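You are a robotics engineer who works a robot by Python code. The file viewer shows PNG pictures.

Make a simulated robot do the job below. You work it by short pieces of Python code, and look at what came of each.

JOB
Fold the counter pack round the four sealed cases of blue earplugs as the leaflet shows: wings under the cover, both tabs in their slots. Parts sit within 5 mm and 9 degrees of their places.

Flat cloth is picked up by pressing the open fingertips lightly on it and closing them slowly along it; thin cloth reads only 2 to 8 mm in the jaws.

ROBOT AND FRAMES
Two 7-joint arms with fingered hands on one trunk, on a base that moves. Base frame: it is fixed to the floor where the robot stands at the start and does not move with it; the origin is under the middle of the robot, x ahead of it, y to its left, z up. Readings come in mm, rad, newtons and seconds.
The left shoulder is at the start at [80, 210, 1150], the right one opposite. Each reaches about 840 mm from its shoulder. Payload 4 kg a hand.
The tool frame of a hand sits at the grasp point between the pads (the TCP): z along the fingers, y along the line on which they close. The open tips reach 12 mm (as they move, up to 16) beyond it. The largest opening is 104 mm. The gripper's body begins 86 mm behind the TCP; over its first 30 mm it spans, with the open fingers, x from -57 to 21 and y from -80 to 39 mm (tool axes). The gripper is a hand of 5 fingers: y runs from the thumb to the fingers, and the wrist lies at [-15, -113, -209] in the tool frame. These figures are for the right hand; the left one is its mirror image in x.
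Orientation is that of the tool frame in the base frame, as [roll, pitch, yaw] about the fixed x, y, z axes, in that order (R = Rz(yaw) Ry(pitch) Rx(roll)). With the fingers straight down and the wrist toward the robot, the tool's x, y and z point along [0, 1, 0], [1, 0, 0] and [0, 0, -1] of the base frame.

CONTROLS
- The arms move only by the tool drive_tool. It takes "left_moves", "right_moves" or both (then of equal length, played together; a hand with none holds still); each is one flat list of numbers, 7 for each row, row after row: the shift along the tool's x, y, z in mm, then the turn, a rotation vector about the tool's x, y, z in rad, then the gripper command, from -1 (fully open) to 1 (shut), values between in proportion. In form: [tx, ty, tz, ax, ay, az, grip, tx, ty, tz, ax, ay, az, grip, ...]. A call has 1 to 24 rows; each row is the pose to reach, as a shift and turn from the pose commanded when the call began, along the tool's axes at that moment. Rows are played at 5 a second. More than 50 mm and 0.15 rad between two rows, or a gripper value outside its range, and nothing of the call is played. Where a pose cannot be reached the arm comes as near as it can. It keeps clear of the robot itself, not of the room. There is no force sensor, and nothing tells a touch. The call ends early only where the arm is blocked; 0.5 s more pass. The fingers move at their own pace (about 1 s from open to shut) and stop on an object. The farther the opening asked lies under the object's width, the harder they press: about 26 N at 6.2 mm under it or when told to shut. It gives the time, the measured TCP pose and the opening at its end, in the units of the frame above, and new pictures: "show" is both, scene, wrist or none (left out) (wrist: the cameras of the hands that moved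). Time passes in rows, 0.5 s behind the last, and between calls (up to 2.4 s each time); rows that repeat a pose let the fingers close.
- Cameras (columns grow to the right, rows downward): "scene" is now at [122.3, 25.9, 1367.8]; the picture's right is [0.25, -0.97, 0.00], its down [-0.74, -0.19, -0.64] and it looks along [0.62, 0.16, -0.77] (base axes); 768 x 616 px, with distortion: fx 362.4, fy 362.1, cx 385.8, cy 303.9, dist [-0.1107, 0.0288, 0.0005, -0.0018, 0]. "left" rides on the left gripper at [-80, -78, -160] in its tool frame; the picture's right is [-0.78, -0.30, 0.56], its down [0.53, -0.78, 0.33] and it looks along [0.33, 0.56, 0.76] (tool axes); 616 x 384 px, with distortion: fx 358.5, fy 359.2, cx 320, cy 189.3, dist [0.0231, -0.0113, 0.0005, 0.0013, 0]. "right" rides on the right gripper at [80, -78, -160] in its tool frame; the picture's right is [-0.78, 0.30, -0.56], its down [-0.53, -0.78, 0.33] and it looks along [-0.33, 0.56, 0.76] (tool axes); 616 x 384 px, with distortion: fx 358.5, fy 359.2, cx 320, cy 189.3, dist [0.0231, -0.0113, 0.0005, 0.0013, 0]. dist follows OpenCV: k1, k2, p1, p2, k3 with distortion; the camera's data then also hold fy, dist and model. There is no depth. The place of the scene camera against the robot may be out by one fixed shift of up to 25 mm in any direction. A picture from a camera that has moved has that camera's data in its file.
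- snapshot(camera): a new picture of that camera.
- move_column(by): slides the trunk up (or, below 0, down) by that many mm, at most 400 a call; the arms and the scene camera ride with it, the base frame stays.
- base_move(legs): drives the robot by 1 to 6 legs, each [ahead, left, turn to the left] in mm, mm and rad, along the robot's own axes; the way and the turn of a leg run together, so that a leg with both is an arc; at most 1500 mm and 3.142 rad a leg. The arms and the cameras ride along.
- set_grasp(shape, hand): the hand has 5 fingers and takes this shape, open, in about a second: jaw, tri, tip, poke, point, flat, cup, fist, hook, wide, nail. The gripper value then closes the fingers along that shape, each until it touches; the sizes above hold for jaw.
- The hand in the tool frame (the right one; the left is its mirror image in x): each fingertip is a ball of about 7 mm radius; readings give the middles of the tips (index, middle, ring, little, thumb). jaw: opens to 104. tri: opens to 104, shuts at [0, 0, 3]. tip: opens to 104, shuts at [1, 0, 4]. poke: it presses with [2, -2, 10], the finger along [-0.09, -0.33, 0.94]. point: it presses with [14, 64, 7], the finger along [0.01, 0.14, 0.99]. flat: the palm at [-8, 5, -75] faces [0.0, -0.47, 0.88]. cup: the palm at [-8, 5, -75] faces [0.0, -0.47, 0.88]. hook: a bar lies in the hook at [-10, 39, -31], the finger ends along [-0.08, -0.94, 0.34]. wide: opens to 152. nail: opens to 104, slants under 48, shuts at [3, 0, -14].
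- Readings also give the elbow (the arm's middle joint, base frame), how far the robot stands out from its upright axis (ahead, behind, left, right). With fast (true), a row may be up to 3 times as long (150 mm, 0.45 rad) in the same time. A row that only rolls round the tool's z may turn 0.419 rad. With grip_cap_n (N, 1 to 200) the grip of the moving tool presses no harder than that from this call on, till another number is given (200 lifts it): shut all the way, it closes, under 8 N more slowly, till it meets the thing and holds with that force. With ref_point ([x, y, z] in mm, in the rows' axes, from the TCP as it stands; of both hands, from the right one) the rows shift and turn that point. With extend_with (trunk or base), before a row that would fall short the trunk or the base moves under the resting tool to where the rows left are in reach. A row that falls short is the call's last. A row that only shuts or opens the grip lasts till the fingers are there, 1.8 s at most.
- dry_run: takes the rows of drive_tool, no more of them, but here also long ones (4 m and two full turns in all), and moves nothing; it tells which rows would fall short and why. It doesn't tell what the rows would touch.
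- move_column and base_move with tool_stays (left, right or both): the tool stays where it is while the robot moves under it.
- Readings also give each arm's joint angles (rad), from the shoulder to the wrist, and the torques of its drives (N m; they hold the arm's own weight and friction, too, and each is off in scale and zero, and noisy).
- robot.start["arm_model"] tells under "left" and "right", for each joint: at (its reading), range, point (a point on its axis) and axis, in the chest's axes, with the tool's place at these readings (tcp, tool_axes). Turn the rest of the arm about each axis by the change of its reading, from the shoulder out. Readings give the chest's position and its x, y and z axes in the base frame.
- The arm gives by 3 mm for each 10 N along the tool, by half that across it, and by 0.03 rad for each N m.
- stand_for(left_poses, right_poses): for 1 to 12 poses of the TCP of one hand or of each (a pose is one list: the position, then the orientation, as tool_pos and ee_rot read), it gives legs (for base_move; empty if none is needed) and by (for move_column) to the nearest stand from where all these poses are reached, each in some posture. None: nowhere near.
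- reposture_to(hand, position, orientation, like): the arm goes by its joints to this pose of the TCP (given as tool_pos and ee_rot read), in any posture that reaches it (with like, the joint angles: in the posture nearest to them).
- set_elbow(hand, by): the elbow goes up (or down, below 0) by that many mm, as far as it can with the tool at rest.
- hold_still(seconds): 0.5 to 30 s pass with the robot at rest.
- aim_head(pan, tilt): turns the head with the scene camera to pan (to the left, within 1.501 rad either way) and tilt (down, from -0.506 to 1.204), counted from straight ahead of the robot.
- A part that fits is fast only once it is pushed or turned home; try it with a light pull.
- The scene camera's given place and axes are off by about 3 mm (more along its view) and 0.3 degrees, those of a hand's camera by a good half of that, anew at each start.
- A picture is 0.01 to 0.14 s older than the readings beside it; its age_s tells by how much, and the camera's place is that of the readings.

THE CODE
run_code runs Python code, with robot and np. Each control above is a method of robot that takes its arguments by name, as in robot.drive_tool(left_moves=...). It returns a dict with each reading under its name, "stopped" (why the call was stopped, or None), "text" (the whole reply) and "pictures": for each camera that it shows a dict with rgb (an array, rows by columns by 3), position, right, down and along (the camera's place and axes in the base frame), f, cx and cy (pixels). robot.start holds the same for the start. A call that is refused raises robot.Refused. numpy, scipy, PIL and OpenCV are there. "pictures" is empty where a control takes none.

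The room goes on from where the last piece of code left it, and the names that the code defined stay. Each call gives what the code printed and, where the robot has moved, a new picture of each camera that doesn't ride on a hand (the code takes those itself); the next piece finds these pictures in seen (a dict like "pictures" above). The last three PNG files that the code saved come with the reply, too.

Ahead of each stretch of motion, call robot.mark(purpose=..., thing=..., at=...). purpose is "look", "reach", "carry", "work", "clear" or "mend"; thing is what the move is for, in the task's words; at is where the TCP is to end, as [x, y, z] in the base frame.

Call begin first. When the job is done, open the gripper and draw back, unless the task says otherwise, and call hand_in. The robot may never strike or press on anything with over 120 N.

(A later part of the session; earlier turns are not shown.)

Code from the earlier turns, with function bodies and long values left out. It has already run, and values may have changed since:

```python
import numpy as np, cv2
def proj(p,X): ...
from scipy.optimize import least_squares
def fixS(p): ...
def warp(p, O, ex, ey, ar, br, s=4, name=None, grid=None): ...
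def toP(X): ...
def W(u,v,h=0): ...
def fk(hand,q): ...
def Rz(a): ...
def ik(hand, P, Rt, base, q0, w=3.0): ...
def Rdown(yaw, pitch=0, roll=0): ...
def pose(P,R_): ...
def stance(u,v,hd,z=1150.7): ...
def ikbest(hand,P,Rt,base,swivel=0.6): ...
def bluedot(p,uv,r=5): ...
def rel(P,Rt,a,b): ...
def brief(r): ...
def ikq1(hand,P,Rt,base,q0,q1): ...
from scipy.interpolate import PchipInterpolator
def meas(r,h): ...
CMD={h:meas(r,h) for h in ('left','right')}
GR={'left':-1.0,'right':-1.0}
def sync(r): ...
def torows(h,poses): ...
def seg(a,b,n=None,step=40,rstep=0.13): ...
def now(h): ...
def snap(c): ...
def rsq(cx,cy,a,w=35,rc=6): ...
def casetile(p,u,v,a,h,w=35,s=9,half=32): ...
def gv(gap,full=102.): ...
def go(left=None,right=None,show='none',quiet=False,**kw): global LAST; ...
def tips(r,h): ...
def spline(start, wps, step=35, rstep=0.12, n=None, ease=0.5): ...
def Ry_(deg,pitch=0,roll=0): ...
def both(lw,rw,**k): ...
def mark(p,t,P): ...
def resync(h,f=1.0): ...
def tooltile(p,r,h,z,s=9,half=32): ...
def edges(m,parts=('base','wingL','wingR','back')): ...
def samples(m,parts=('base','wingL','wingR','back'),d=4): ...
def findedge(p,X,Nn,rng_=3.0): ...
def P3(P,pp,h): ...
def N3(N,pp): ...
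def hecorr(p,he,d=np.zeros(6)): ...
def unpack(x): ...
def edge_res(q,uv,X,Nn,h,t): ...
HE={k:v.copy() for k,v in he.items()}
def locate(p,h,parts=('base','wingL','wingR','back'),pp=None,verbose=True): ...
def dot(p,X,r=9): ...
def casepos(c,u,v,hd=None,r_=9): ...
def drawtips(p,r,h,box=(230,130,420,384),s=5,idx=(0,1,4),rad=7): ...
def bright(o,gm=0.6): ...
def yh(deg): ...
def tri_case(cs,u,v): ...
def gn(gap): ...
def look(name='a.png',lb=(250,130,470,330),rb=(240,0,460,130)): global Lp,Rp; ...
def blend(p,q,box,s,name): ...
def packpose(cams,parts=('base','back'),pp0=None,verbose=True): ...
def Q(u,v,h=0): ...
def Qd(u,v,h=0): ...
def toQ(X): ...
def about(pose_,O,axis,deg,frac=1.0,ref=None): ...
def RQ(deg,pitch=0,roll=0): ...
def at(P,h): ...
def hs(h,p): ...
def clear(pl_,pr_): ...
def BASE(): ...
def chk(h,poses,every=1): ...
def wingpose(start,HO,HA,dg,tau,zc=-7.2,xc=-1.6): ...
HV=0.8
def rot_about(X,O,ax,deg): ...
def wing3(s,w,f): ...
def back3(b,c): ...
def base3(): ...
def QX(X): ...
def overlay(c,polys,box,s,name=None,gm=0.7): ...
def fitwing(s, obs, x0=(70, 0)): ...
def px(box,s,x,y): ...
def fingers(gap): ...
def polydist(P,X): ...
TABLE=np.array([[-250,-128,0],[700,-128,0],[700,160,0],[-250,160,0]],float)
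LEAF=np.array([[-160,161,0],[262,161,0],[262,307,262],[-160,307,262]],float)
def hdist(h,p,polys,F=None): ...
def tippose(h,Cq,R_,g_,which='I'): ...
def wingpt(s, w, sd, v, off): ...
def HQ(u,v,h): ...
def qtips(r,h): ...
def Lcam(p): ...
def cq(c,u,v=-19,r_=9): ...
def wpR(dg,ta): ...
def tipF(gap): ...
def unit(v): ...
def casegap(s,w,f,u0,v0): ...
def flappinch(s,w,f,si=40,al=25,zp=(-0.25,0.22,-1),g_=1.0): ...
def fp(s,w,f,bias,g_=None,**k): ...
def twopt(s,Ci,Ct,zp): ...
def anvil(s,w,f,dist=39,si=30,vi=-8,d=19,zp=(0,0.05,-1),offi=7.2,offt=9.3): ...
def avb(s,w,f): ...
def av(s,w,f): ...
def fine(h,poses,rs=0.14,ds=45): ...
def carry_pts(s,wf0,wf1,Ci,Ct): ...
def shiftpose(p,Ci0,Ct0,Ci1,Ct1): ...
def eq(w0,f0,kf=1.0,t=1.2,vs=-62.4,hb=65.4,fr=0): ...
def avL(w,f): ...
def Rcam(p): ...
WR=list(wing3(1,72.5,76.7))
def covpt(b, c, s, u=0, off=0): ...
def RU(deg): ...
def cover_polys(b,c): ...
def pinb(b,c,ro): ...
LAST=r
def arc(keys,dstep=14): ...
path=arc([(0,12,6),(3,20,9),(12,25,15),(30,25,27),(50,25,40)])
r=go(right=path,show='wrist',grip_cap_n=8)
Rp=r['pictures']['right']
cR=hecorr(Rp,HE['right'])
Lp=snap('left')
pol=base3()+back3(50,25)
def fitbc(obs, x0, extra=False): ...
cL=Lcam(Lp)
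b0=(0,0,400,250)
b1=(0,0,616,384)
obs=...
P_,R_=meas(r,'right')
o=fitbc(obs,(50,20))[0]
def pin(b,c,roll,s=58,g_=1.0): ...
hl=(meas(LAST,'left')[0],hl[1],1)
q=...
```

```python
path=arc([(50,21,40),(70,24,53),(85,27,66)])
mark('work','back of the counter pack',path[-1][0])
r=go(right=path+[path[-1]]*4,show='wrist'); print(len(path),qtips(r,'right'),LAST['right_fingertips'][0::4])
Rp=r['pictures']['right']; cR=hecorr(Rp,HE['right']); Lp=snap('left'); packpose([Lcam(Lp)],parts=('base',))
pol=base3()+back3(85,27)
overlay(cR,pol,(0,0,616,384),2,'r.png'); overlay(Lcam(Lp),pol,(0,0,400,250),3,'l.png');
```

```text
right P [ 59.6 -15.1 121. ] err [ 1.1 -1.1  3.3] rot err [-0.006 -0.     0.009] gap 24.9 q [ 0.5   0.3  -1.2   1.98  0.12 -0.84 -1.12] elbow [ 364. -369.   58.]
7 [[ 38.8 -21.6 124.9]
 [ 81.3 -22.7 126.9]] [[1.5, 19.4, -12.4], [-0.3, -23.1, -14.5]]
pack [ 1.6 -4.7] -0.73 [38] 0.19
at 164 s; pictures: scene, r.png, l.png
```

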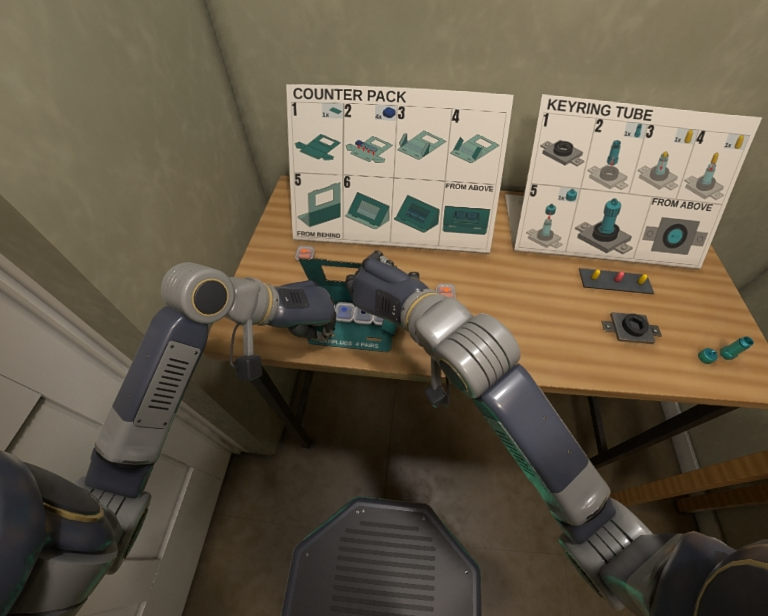

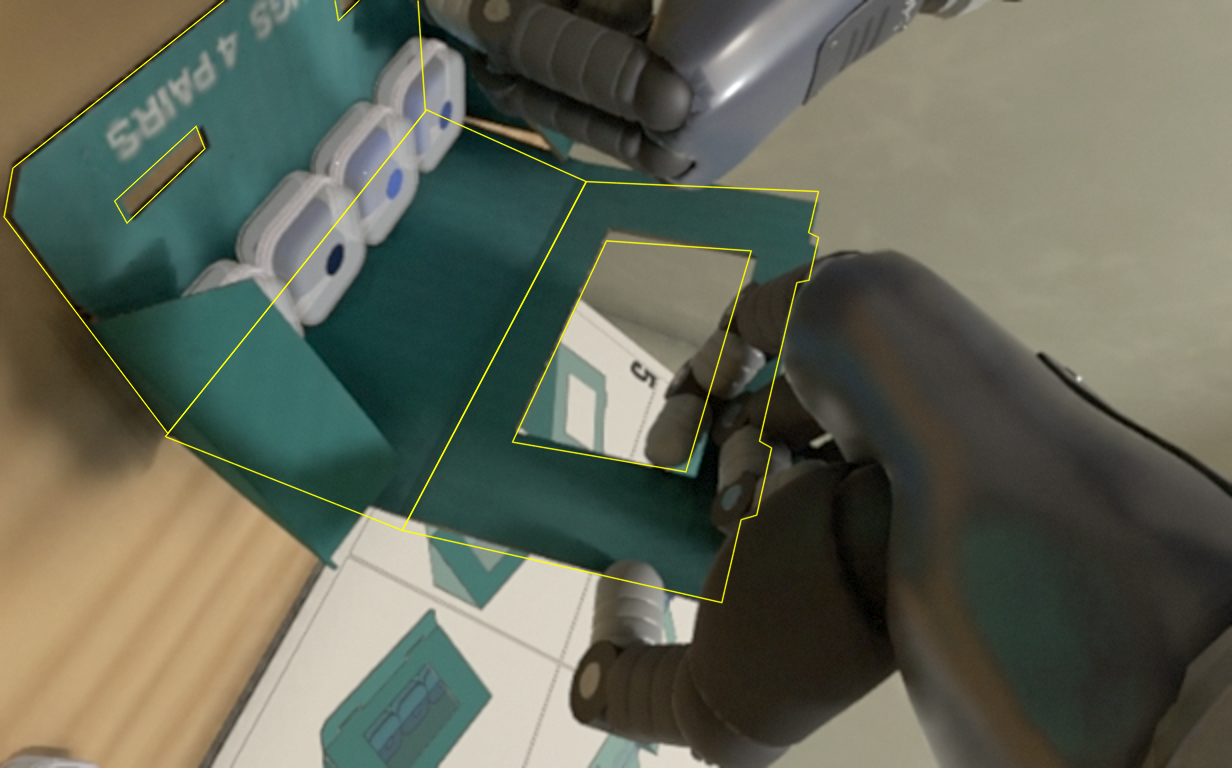

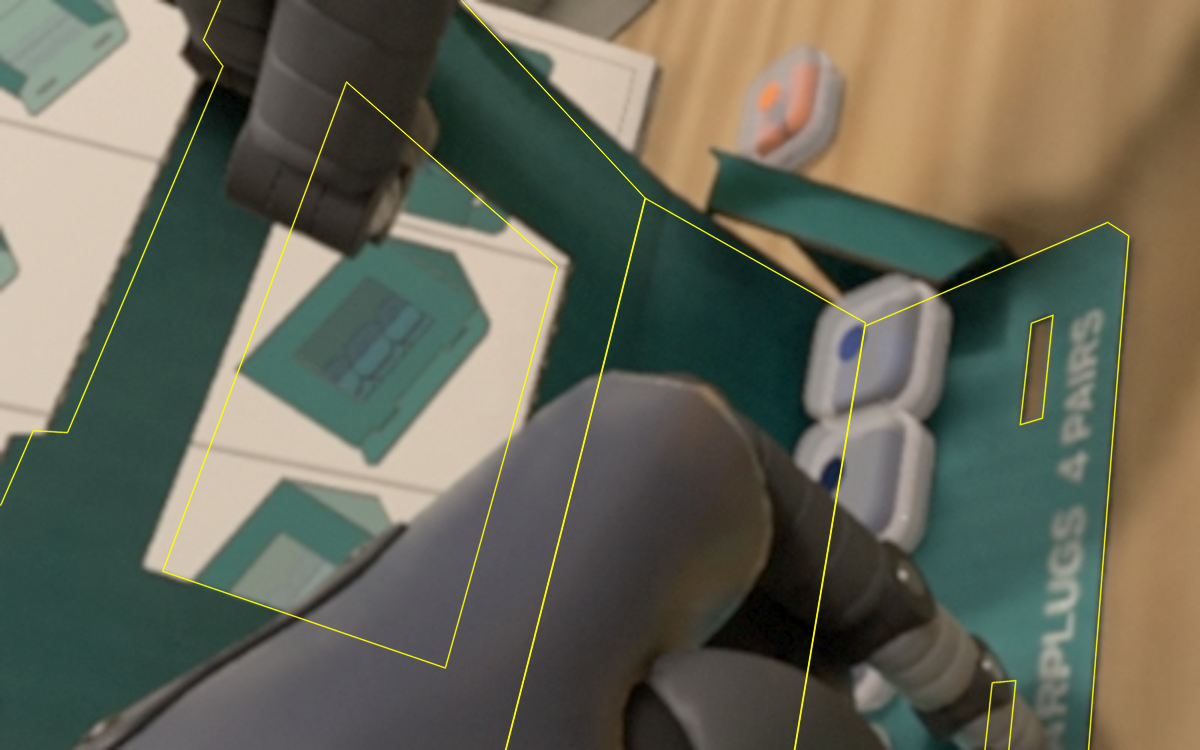

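```python
BR=Qd(-1.0,0,-1.8)
path=arc([(85,27,66),(78,42,73),(66,57,76),(56,69,78)],dstep=6)
mark('work','cover of the counter pack',pinb(33,95,79)[0])
r=go(right=path,show='wrist'); print(len(path),qtips(r,'right'),LAST['right_fingertips'][0::4])
Rp=r['pictures']['right']; cR=hecorr(Rp,HE['right']); Lp=snap('left'); packpose([Lcam(Lp)],parts=('base',))
pol=base3()+back3(56,69)
overlay(cR,pol,(0,0,616,384),2,'r.png'); overlay(Lcam(Lp),pol,(0,0,400,250),3,'l.png');
```

```text
right P [ 61.2   5.3 104.4] err [ 2.4 -0.5  3.5] rot err [ 0.001 -0.007  0.008] gap 25.2 q [ 0.7   0.13 -1.34  1.85  0.06 -0.47 -1.36] elbow [ 347. -415.   50.]
6 [[ 40.   -1.7 105.6]
 [ 82.5  -3.8 106.1]] [[1.5, 19.4, -12.4], [1.0, -23.1, -14.5]]
pack [ 0.9 -4.4] -0.33 [33] 0.19
at 165 s; pictures: scene, r.png, l.png
```

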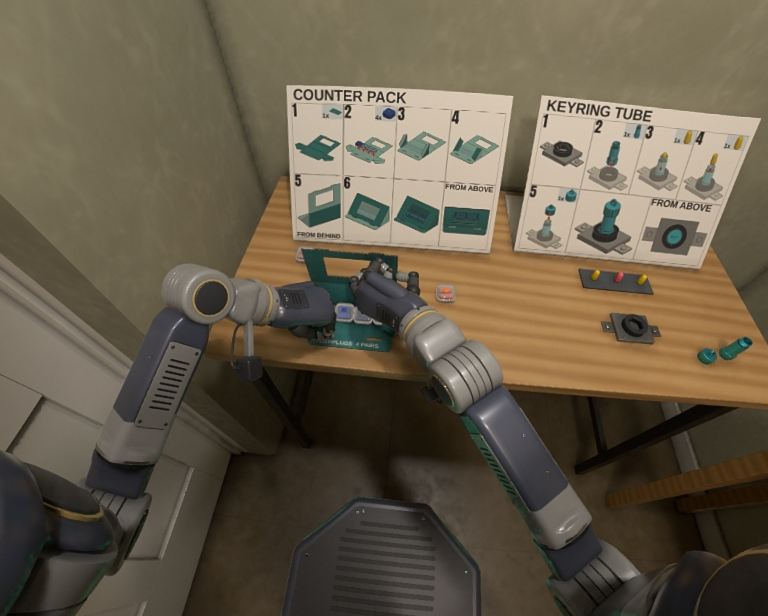

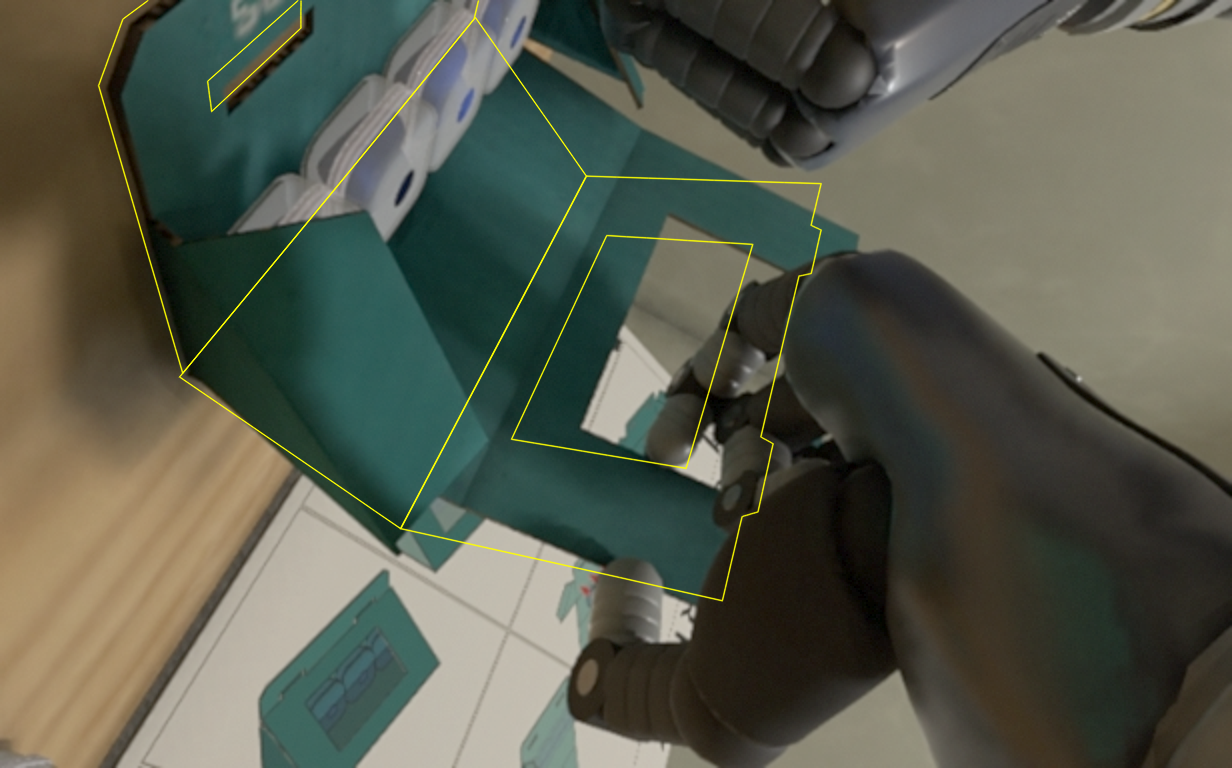

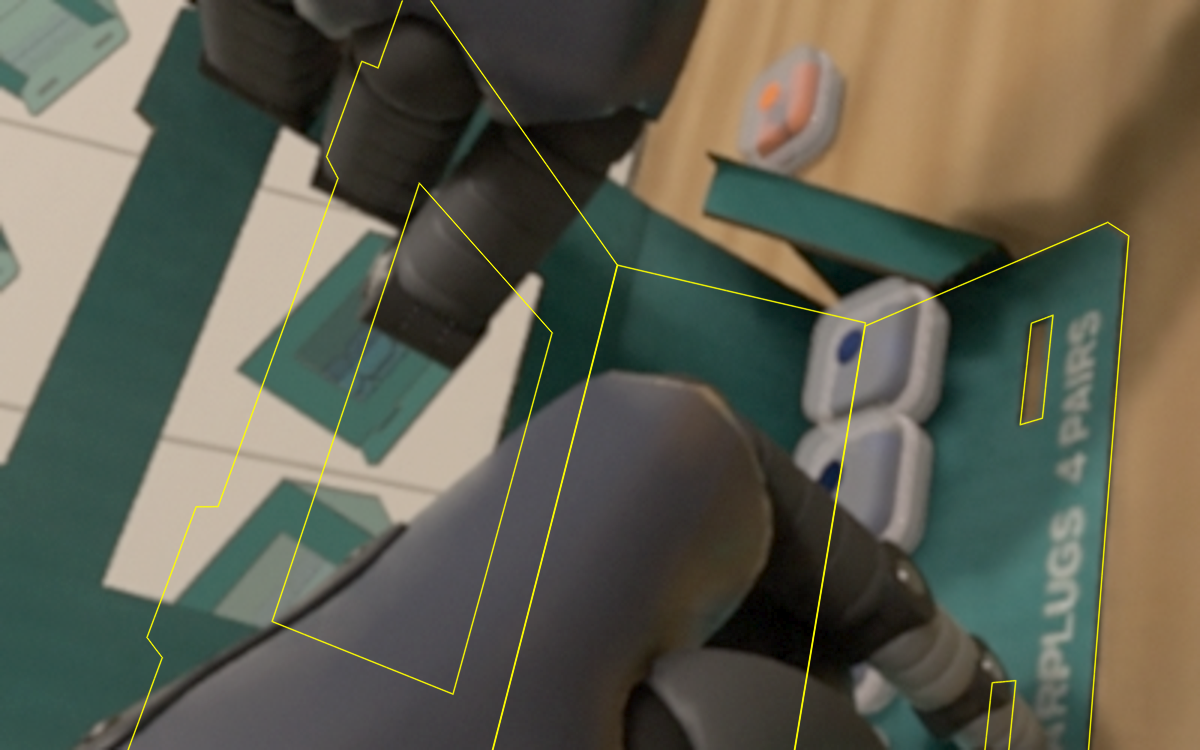

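```python
PP=packpose([Lcam(Lp)],parts=('base',)); UA=Qd(1,0); cL=Lcam(Lp)
obs=[(cL,2,3,px(b0,3,103,586)),(cL,2,1,px(b0,3,541,273)),(cR,2,0,px(b1,2,667,214)),(cR,2,1,px(b1,2,581,429)),(cR,1,11,px(b1,2,859,236)),(cR,0,3,px(b1,2,642,127))]
o=fitbc(obs,(70,35)); print(o); o=o[0]
P_,R_=meas(r,'right')
for s in (40,42,44,46,48,50): print(s,((QX(covpt(*o,s,59,0.6))[0]-P_)@R_).round(1))
print(r['right_joint torques'])
```

```text
pack [ 0.9 -4.4] -0.33 [33] 0.19
(array([84.9, 11.5]), array([-3.8, -1. , -1.5,  0.8,  0.9,  0.4,  0. ,  0.7,  3.3, -0.2,  0.7,
        2. ]))
40 [ 0.9  1.2 -7.2]
42 [-1.   1.2 -7.8]
44 [-2.9  1.3 -8.4]
46 [-4.8  1.3 -9. ]
48 [-6.7  1.3 -9.7]
50 [ -8.6   1.3 -10.3]
[-1.1, 0.75, -2.88, 3.51, 0.45, -0.07, 0.1]
at 165 s; pictures: none, as the robot has not moved
```

```python
def pad(b,c,pitch,s=74,g_=1.0,u=59):
    R_=RU(pitch)@RQ(0); return (QX(covpt(b,c,s,u,0.6))[0]-R_@np.array([0.4,-0.5,3.2]),R_,g_)
hl=(meas(LAST,'left')[0],now('left')[1],1)
q=np.array(LAST['right_joint angles'])
for b,c,pi_ in [(57,0,-30),(57,0,-20),(57,0,-10),(70,8,-8),(76,20,5),(74,42,22),(78,60,38),(80,75,50),(80,85,58),(80,95,65)]:
    p=pad(b,c,pi_); q,e,pts=ik('right',p[0],p[1],BASE(),q,1.0); cp=cover_polys(b,c); F=tipF(1); S_,rr=hs('right',p); S_=toQ(S_)
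    print((b,c,pi_),toQ(p[0]).round(),'q',q.round(2),round(e,1),'elb',toP(pts[3]).round(),'cl',clear(hl,p),'cov',hdist('right',p,[cp['low'],cp['tr'],cp['sr']],F),'flap',min(hdist('right',p,WR,F).values()),'cam',S_[0].round(),'tab',round((polydist(S_,TABLE)-rr).min()),'leaf',round((polydist(S_,LEAF)-rr).min()),'Lcov',min(hdist('left',hl,list(cp.values()),tipF(0)).values()))
```

```text
(57, 0, -30) [ 59.  79. 119.] q [-0.27  1.33 -0.6   0.62  0.53 -1.75  0.6 ] 0.0 elb [ 248. -146.  260.] cl (137, (6, 8)) cov {'I': 2, 'T': -2, 'M': 17, 'R': 25, 'L': 42, 'B': 45} flap 94 cam [-28.  89. 316.] tab 119 leaf 70 Lcov 62
(57, 0, -20) [ 59.  79. 119.] q [-0.21  1.21 -0.65  0.91  0.45 -1.73  0.69] 0.0 elb [ 268. -154.  228.] cl (127, (6, 8)) cov {'I': 1, 'T': -2, 'M': 17, 'R': 26, 'L': 41, 'B': 45} flap 93 cam [-28.  54. 315.] tab 130 leaf 78 Lcov 62
(57, 0, -10) [ 59.  78. 120.] q [-0.16  1.12 -0.71  1.13  0.35 -1.69  0.76] 0.0 elb [ 284. -164.  202.] cl (118, (6, 8)) cov {'I': 1, 'T': -2, 'M': 18, 'R': 26, 'L': 41, 'B': 46} flap 92 cam [-28.  20. 308.] tab 140 leaf 87 Lcov 62
(70, 8, -8) [ 59.  40. 137.] q [-0.14  1.07 -0.73  1.34  0.32 -1.81  0.83] 0.0 elb [ 290. -171.  190.] cl (104, (6, 8)) cov {'I': 2, 'T': -2, 'M': 17, 'R': 25, 'L': 42, 'B': 45} flap 80 cam [-28. -25. 323.] tab 159 leaf 131 Lcov 52
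(76, 20, 5) [ 59.  10. 140.] q [-0.09  0.93 -0.86  1.63  0.12 -1.81  0.94] 0.0 elb [ 306. -192.  159.] cl (78, (3, 0)) cov {'I': 2, 'T': -2, 'M': 17, 'R': 25, 'L': 42, 'B': 46} flap 71 cam [-28. -95. 307.] tab 164 leaf 172 Lcov 46
(74, 42, 22) [ 59. -14. 133.] q [-0.01  0.77 -1.11  1.84 -0.24 -1.72  1.07] 0.0 elb [ 329. -224.  126.] cl (50, (3, 0)) cov {'I': 2, 'T': -2, 'M': 17, 'R': 25, 'L': 43, 'B': 46} flap 60 cam [ -28. -163.  261.] tab 138 leaf 207 Lcov 30
(78, 60, 38) [ 59. -42. 117.] q [ 0.13  0.64 -1.49  1.9  -0.65 -1.65  1.27] 0.0 elb [ 355. -253.  106.] cl (5, (0, 0)) cov {'I': 1, 'T': -2, 'M': 18, 'R': 26, 'L': 43, 'B': 46} flap 52 cam [ -28. -220.  199.] tab 104 leaf 241 Lcov -5
(80, 75, 50) [ 59. -57.  99.] q [ 0.22  0.61 -1.78  1.82 -0.92 -1.67  1.49] 0.0 elb [ 369. -258.  105.] cl (12, (0, 0)) cov {'I': 1, 'T': -2, 'M': 19, 'R': 26, 'L': 44, 'B': 47} flap 46 cam [ -28. -249.  142.] tab 72 leaf 257 Lcov -32
(80, 85, 58) [ 59. -62.  86.] q [ 0.23  0.61 -1.91  1.71 -1.07 -1.7   1.63] 0.0 elb [ 371. -258.  106.] cl (38, (0, 0)) cov {'I': 1, 'T': -2, 'M': 19, 'R': 26, 'L': 44, 'B': 47} flap 40 cam [ -28. -258.  103.] tab 50 leaf 263 Lcov -16
(80, 95, 65) [ 59. -64.  73.] q [ 0.21  0.6  -1.97  1.59 -1.19 -1.74  1.75] 0.0 elb [ 367. -258.  105.] cl (62, (9, 10)) cov {'I': 1, 'T': -2, 'M': 19, 'R': 27, 'L': 45, 'B': 48} flap 31 cam [ -28. -261.   66.] tab 30 leaf 265 Lcov -8
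at 165 s; pictures: none, as the robot has not moved
```

```python
P0,R0_,_=now('right'); C0=P0+R0_@np.array([1.0,0,-7.2]); O=Q(0,HV,0)
def gb(db,dro,g_=1.0,off=0):
    C=O+RU(db)@(C0-O); R_=RU(dro)@R0_; return (C-R_@np.array([1.0,0,-7.2])-R_[:,2]*off,R_,g_)
path=[gb(-24*t,-26*t) for t in (0.12,0.33,0.56,0.78,0.93,1.0)]
print([toQ(p[0]).round().tolist() for p in path])
mark('mend','cover of the counter pack',path[-1][0])
r=go(right=path+[gb(-24,-26,gn(42))],quiet=True)
out=gb(-24,-26,gn(42),26); top=(Q(62,18,168),RU(20)@RQ(55),gn(42))
path=spline(now('right'),[out,top],step=25)
cp=cover_polys(57,0); print([(toQ(p[0]).round().tolist(),min(hdist('right',p,[cp['low'],cp['tr'],cp['sr']]).values()),clear(hl,p)[0]) for p in path])
mark('clear','cover of the counter pack',top[0])
r=go(right=path,show='wrist')
Rp=r['pictures']['right']; cR=hecorr(Rp,HE['right']); Lp=snap('left'); PP=packpose([Lcam(Lp)],parts=('base',)); UA=Qd(1,0)
pol=base3()+back3(57,0)
overlay(cR,pol,(0,0,616,384),2,'r.png'); overlay(Lcam(Lp),pol,(0,0,400,250),3,'l.png');
```

```text
[[58.0, 16.0, 100.0], [58.0, 24.0, 99.0], [58.0, 34.0, 96.0], [58.0, 42.0, 92.0], [58.0, 48.0, 89.0], [58.0, 51.0, 88.0]]
[([58.0, 40.0, 95.0], 28, 45), ([58.0, 30.0, 104.0], 41, 44), ([58.0, 27.0, 113.0], 48, 49), ([59.0, 25.0, 123.0], 55, 56), ([60.0, 22.0, 133.0], 61, 64), ([61.0, 21.0, 142.0], 66, 74), ([61.0, 19.0, 151.0], 70, 85), ([62.0, 19.0, 157.0], 72, 97), ([62.0, 18.0, 162.0], 73, 107), ([62.0, 18.0, 166.0], 74, 116), ([62.0, 18.0, 168.0], 74, 123)]
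right P [ 62.9  12.3 167.4] err [-0.  -1.  -0.6] rot err [-0.004  0.001  0.   ] gap 42.9 q [ 0.09  0.82 -0.7   1.77  0.49 -1.44 -0.18] elbow [ 343. -223.  130.]
pack [ 0.6 -4.3] -0.22 [44] 0.21
at 171 s; pictures: scene, r.png, l.png
```

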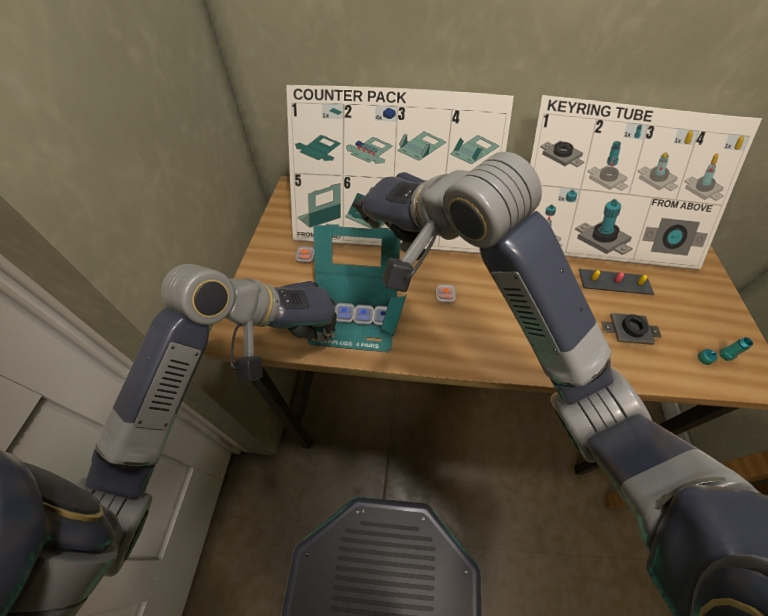

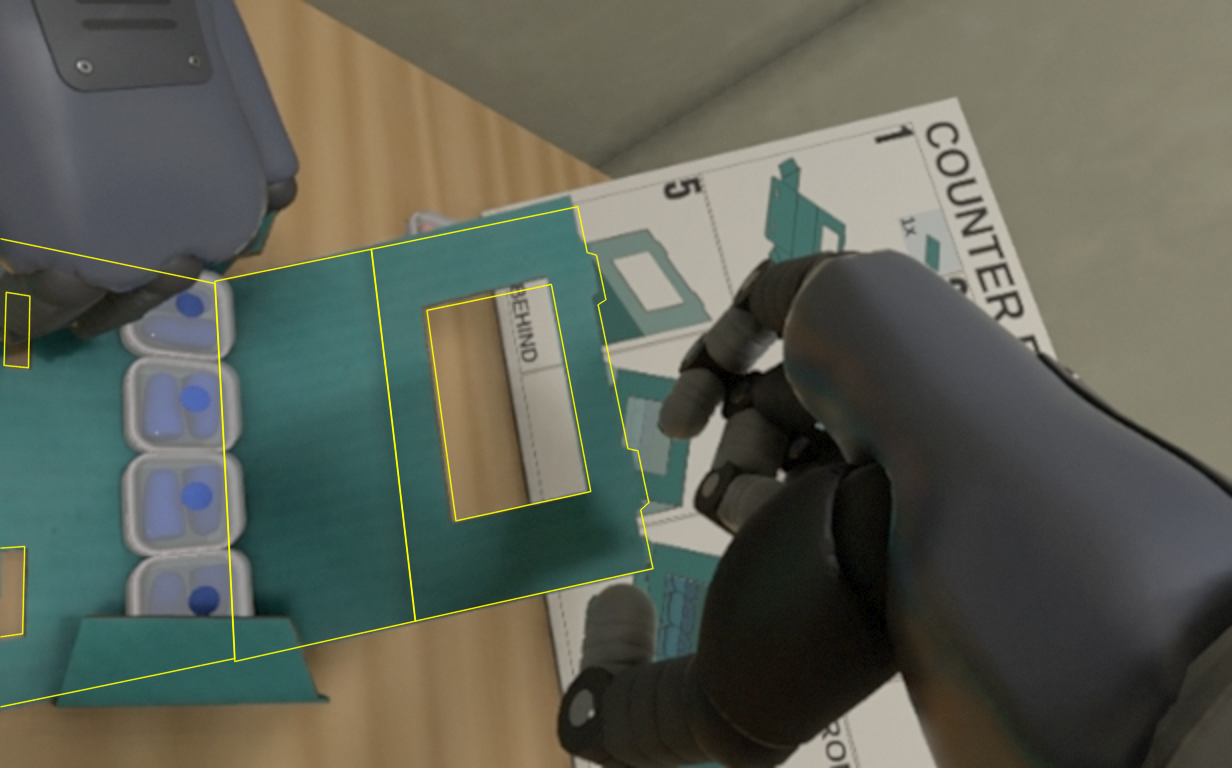

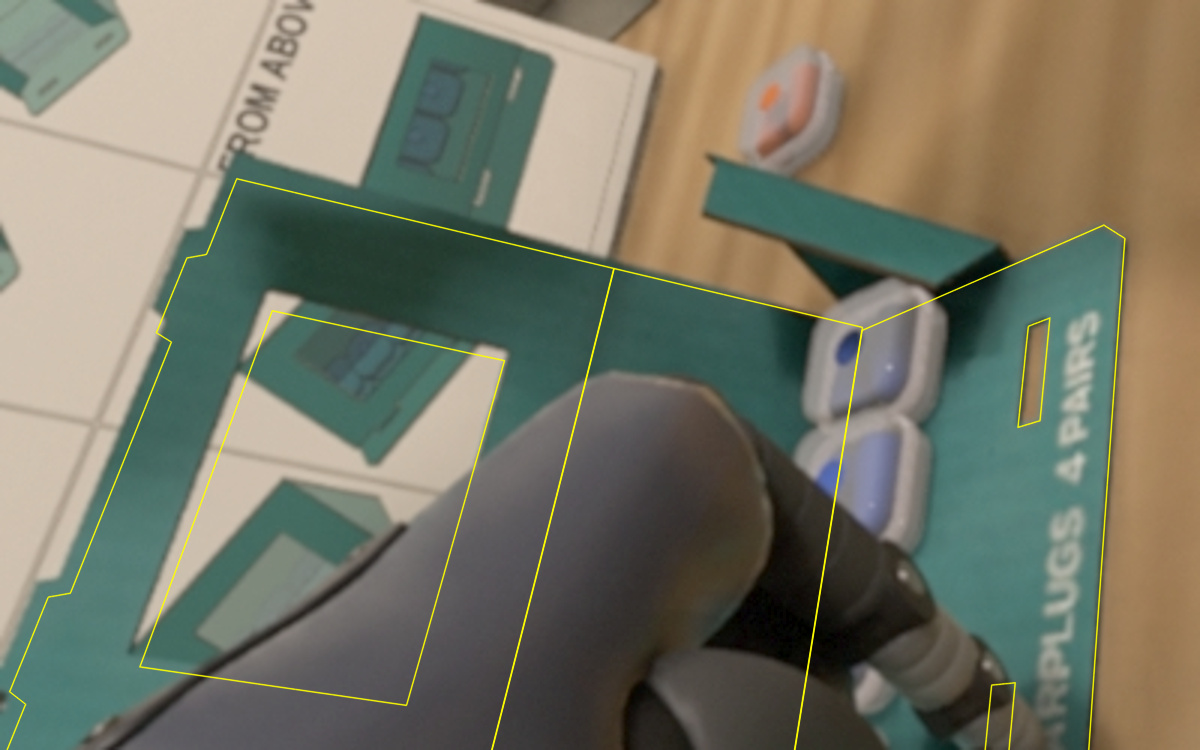

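```python
cL=Lcam(Lp); cR=locate(Rp,'right',parts=('base',))
obs=[(cL,2,3,px(b0,3,130,653)),(cL,2,1,px(b0,3,508,349)),(cL,2,2,px(b0,3,267,290)),(cL,1,2,px(b0,3,235,152)),(cR,2,0,px(b1,2,424,304)),(cR,2,1,px(b1,2,453,523)),(cR,2,3,px(b1,2,547,278)),(cR,1,11,px(b1,2,571,195)),(cR,2,2,px(b1,2,587,492))]
o=fitbc(obs,(58,2)); print(o); BC=o[0]
print([cq(cR,u,v) for u,v in ((-53,-18),(-17,-18),(18,-18),(53,-17))])
pg=pad(*BC,-24,s=75,g_=gn(36)); zz=pg[1][:,2]
dirc=QX(covpt(*BC,1))[0]-QX(covpt(*BC,0))[0]
ppre=(pg[0]+dirc*42,pg[1],gn(40))
path=spline((CMD['right'][0],CMD['right'][1],-1),[(Q(61,62,176),RU(-2)@RQ(25),gn(50)),ppre],step=25)
cp=cover_polys(*BC); print([(toQ(p[0]).round().tolist(),min(hdist('right',p,[cp['low'],cp['tr'],cp['sr']],tipF((1-p[2])*52)).values()),min(hdist('right',p,[LEAF],tipF((1-p[2])*52)).values())) for p in path+[pg]])
chk('right',path+[pg],4)
```

```text
locate n 9 d [-0.9 -0.5 -0.1] [0.3 0.4 0.4] rms 0.21
(array([62.8, -4.7]), array([-2.2,  1.7, -2.2, -0.8, -1.8,  0.8, -3.4,  1.3, -1.3,  1.2, -1.1,
       -0.6,  0.7,  0.4,  2.2,  1.9,  0.9, -0.3]))
[array([-54.1, -17.9]), array([-17.5, -17.2]), array([ 18. , -18.1]), array([ 53.3, -17.3])]
[([62.0, 23.0, 170.0], 42, 171), ([62.0, 29.0, 172.0], 38, 166), ([62.0, 36.0, 174.0], 36, 160), ([62.0, 44.0, 175.0], 33, 153), ([61.0, 52.0, 176.0], 31, 147), ([61.0, 60.0, 176.0], 31, 138), ([61.0, 68.0, 175.0], 31, 129), ([60.0, 75.0, 173.0], 30, 117), ([60.0, 82.0, 170.0], 30, 106), ([60.0, 87.0, 166.0], 31, 96), ([60.0, 92.0, 163.0], 30, 88), ([59.0, 95.0, 160.0], 27, 81), ([59.0, 73.0, 124.0], 16, 86)]
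[ 62.  23. 170.] z [ 0.    0.31 -0.95] q [ 0.06  0.84 -0.69  1.74  0.48 -1.47 -0.11] e 0.0 elb [ 339. -214.  136.] clear (132, (6, 10))
[ 61.  52. 176.] z [-0.    0.06 -1.  ] q [-0.06  1.   -0.59  1.49  0.44 -1.62  0.22] e 0.0 elb [ 309. -182.  171.] clear (149, (6, 8))
[ 60.  82. 170.] z [ 0.   -0.24 -0.97] q [-0.2   1.22 -0.53  1.04  0.41 -1.75  0.5 ] e 0.0 elb [ 268. -154.  227.] clear (158, (6, 8))
[ 59.  73. 124.] z [-0.   -0.41 -0.91] q [-0.26  1.23 -0.52  0.84  0.39 -1.79  0.63] e 0.0 elb [ 251. -156.  230.] clear (130, (6, 8))
[ 59.  73. 124.] z [-0.   -0.41 -0.91] q [-0.26  1.23 -0.52  0.84  0.39 -1.79  0.63] e 0.0 elb [ 251. -156.  230.] clear (130, (6, 8))
at 171 s; pictures: none, as the robot has not moved
```

```python
mark('reach','cover of the counter pack',pg[0])
r=robot.set_grasp(shape='tip',hand='right'); GR['right']=-1; LAST=r
near=(pg[0]+dirc*26,pg[1],gn(34))
path=spline(now('right'),[(Q(61,62,174),RU(-2)@RQ(25),gn(50)),(pg[0]+dirc*42,pg[1],gn(38)),near],step=25)
r=go(right=path,show='wrist',grip_cap_n=30); print(len(path),qtips(r,'right'))
Rp=r['pictures']['right']; cR=hecorr(Rp,HE['right']); Lp=snap('left')
pol=base3()+back3(*BC)
overlay(cR,pol,(0,0,616,384),2,'r.png'); overlay(Lcam(Lp),pol,(0,0,400,250),3,'l.png');
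```

```text
right P [ 59.7  82.2 147. ] err [-0.6  0.4  0.7] rot err [ 0.002  0.005 -0.002] gap 32.3 q [-0.27  1.31 -0.5   0.74  0.39 -1.78  0.59] elbow [ 244. -152.  257.]
15 [[ 57.9 105.6 133.5]
 [ 59.   65.3 154. ]]
at 175 s; pictures: scene, r.png, l.png
```

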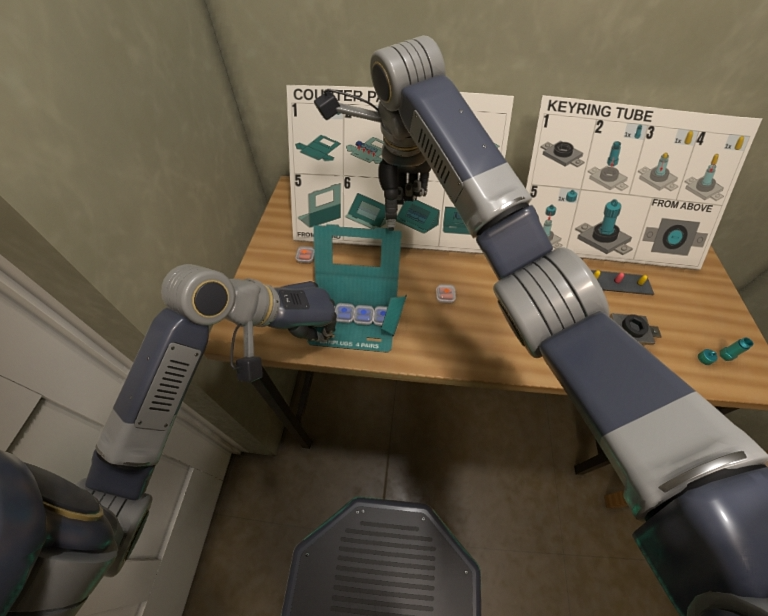

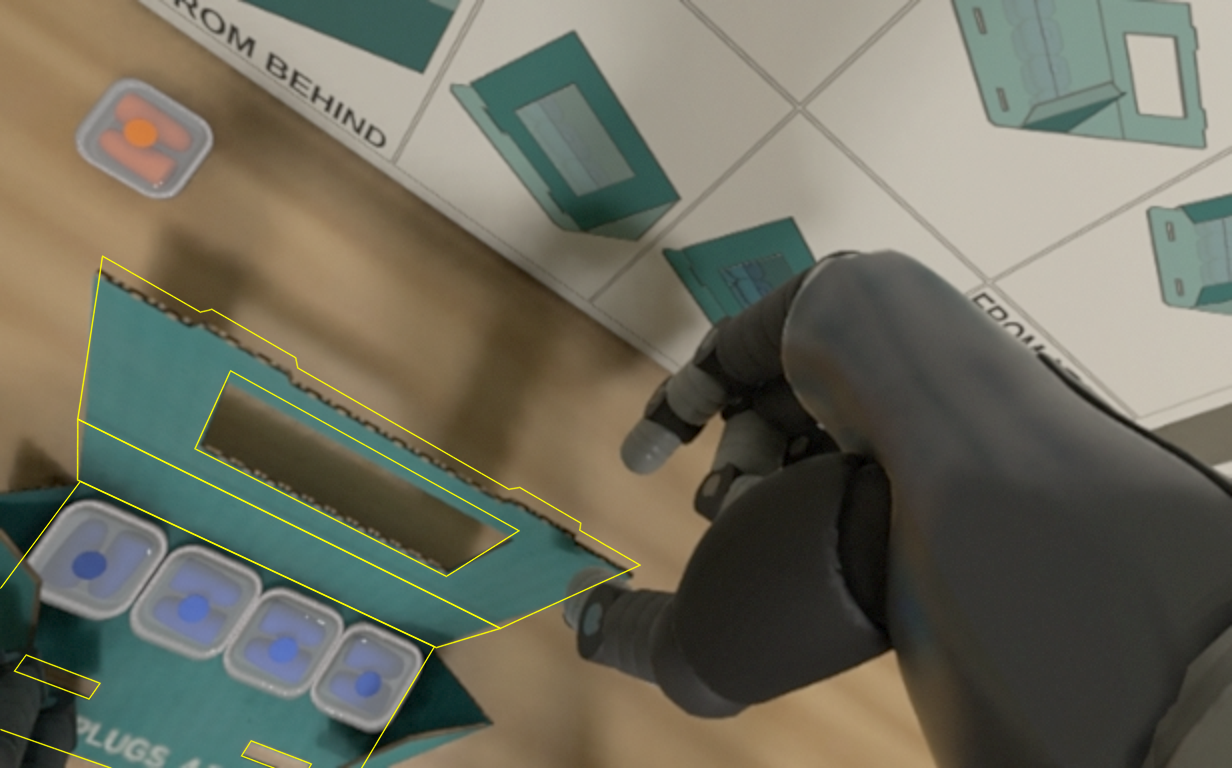

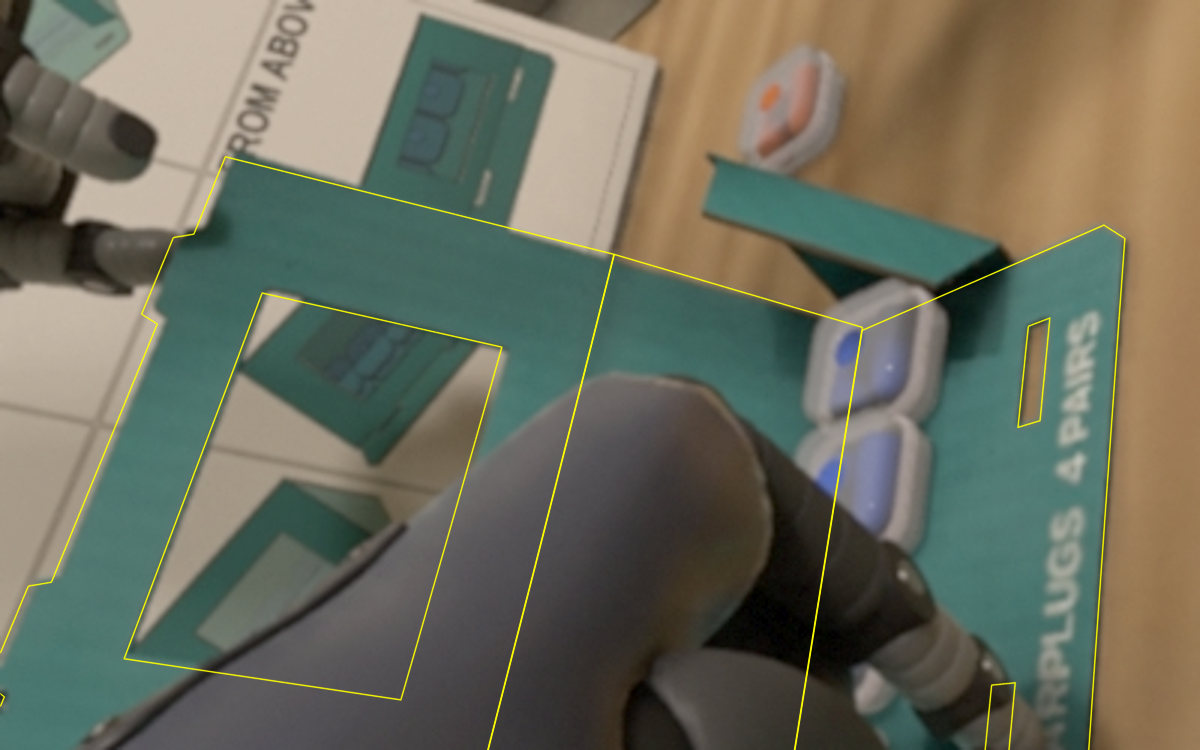

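```python
pg=pad(62.8,-3,-24,s=73,g_=gn(26))
path=spline(now('right'),[pg],step=11)
r=go(right=path+[(pg[0],pg[1],1.0)],show='wrist'); print(len(path),qtips(r,'right'),r['right_fingertips'][0::4],r['right_joint torques'])
Rp=r['pictures']['right']; cR=hecorr(Rp,HE['right']); Lp=snap('left')
pol=base3()+back3(62.8,-3)
overlay(cR,pol,(0,0,616,384),2,'r.png'); overlay(Lcam(Lp),pol,(0,0,400,250),3,'l.png');
```

```text
right P [ 60.3  64.5 122.9] err [ 0.  -0.6 -0.8] rot err [ 0.002  0.005 -0.002] gap 0.0 q [-0.26  1.21 -0.51  0.86  0.38 -1.79  0.63] elbow [ 253. -163.  229.]
3 [[ 57.7  72.3 116.5]
 [ 59.2  63.4 121.7]] [[1.7, 5.6, 4.5], [0.2, -4.7, 3.4]] [0.42, 15.54, 0.47, 5.25, -0.33, 0.14, -0.19]
at 178 s; pictures: scene, r.png, l.png
```

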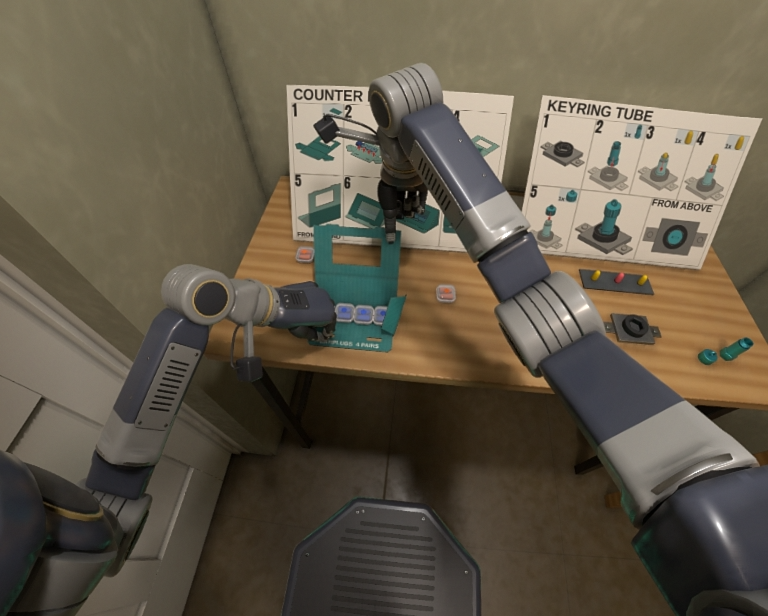

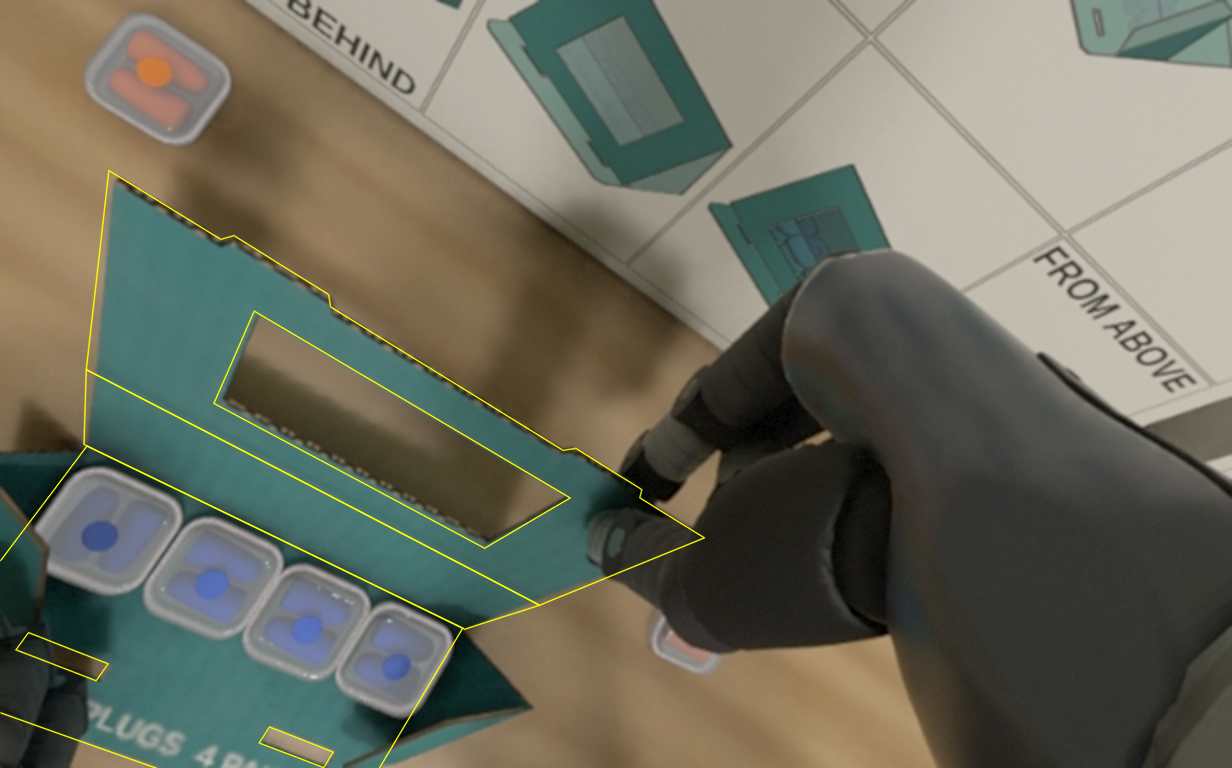

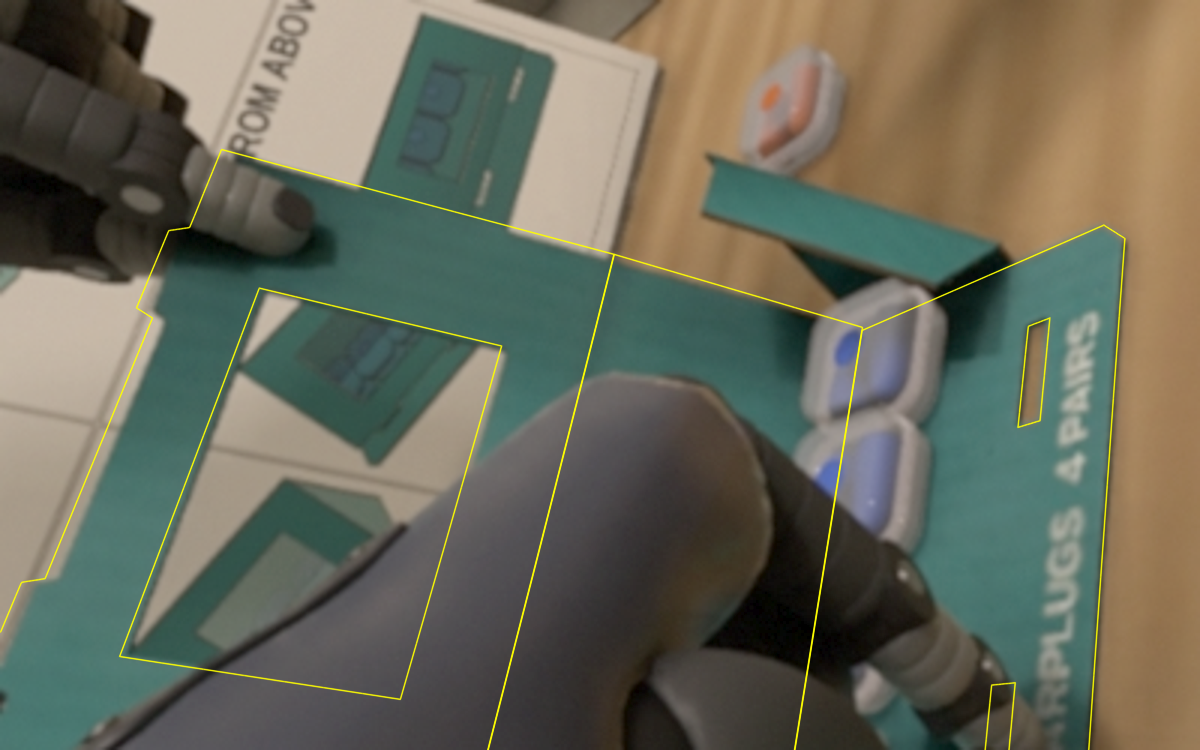

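```python
def padarc(keys,s=73,dstep=9,g_=1.0,bias=np.zeros(3)):
    K=np.array(keys,float); P=np.array([pad(*k,s=s)[0] for k in K]); d=np.maximum(np.linalg.norm(np.diff(P,axis=0),axis=1)/dstep,np.abs(np.diff(K[:,2]))/6.0)
    ss=np.r_[0,np.cumsum(d)]; n=int(np.ceil(ss[-1]*1.1)); t=np.arange(1,n+1)/n; tt=0.6*t+0.4*(3*t*t-2*t**3)
    return [(lambda p:(p[0]+bias,p[1],g_))(pad(*k,s=s)) for k in PchipInterpolator(ss,K)(tt*ss[-1])]
path=padarc([(62.8,-3,-24),(71,8,-4),(74,20,10),(72,34,21),(70,44,27)])
print(len(path),[clear(hl,p)[0] for p in path])
mark('work','cover of the counter pack',pad(80,85,58,s=73)[0])
r=go(right=path,show='wrist'); print(qtips(r,'right'),r['right_fingertips'][0::4],r['right_joint torques'])
Rp=r['pictures']['right']; cR=hecorr(Rp,HE['right']); Lp=snap('left'); packpose([Lcam(Lp)],parts=('base',))
pol=base3()+back3(70,44)
overlay(cR,pol,(0,0,616,384),2,'r.png'); overlay(Lcam(Lp),pol,(0,0,400,250),3,'l.png');
```

```text
11 [122, 117, 111, 104, 98, 87, 73, 62, 53, 49, 47]
right P [ 60.4 -12.4 136. ] err [ 0.4 -0.9  4.5] rot err [-0.007  0.006  0.007] gap 0.0 q [-0.04  0.65 -1.03  1.85 -0.43 -1.61  1.  ] elbow [ 317. -259.  102.]
[[ 59.   -1.  135.7]
 [ 59.5 -10.6 132.5]] [[0.9, 5.9, 3.4], [0.3, -4.0, 1.8]] [0.36, 6.4, -0.48, 2.71, -0.1, -0.18, -0.26]
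pack [ 0.6 -4.2] -0.34 [13] 0.12
at 181 s; pictures: scene, r.png, l.png
```

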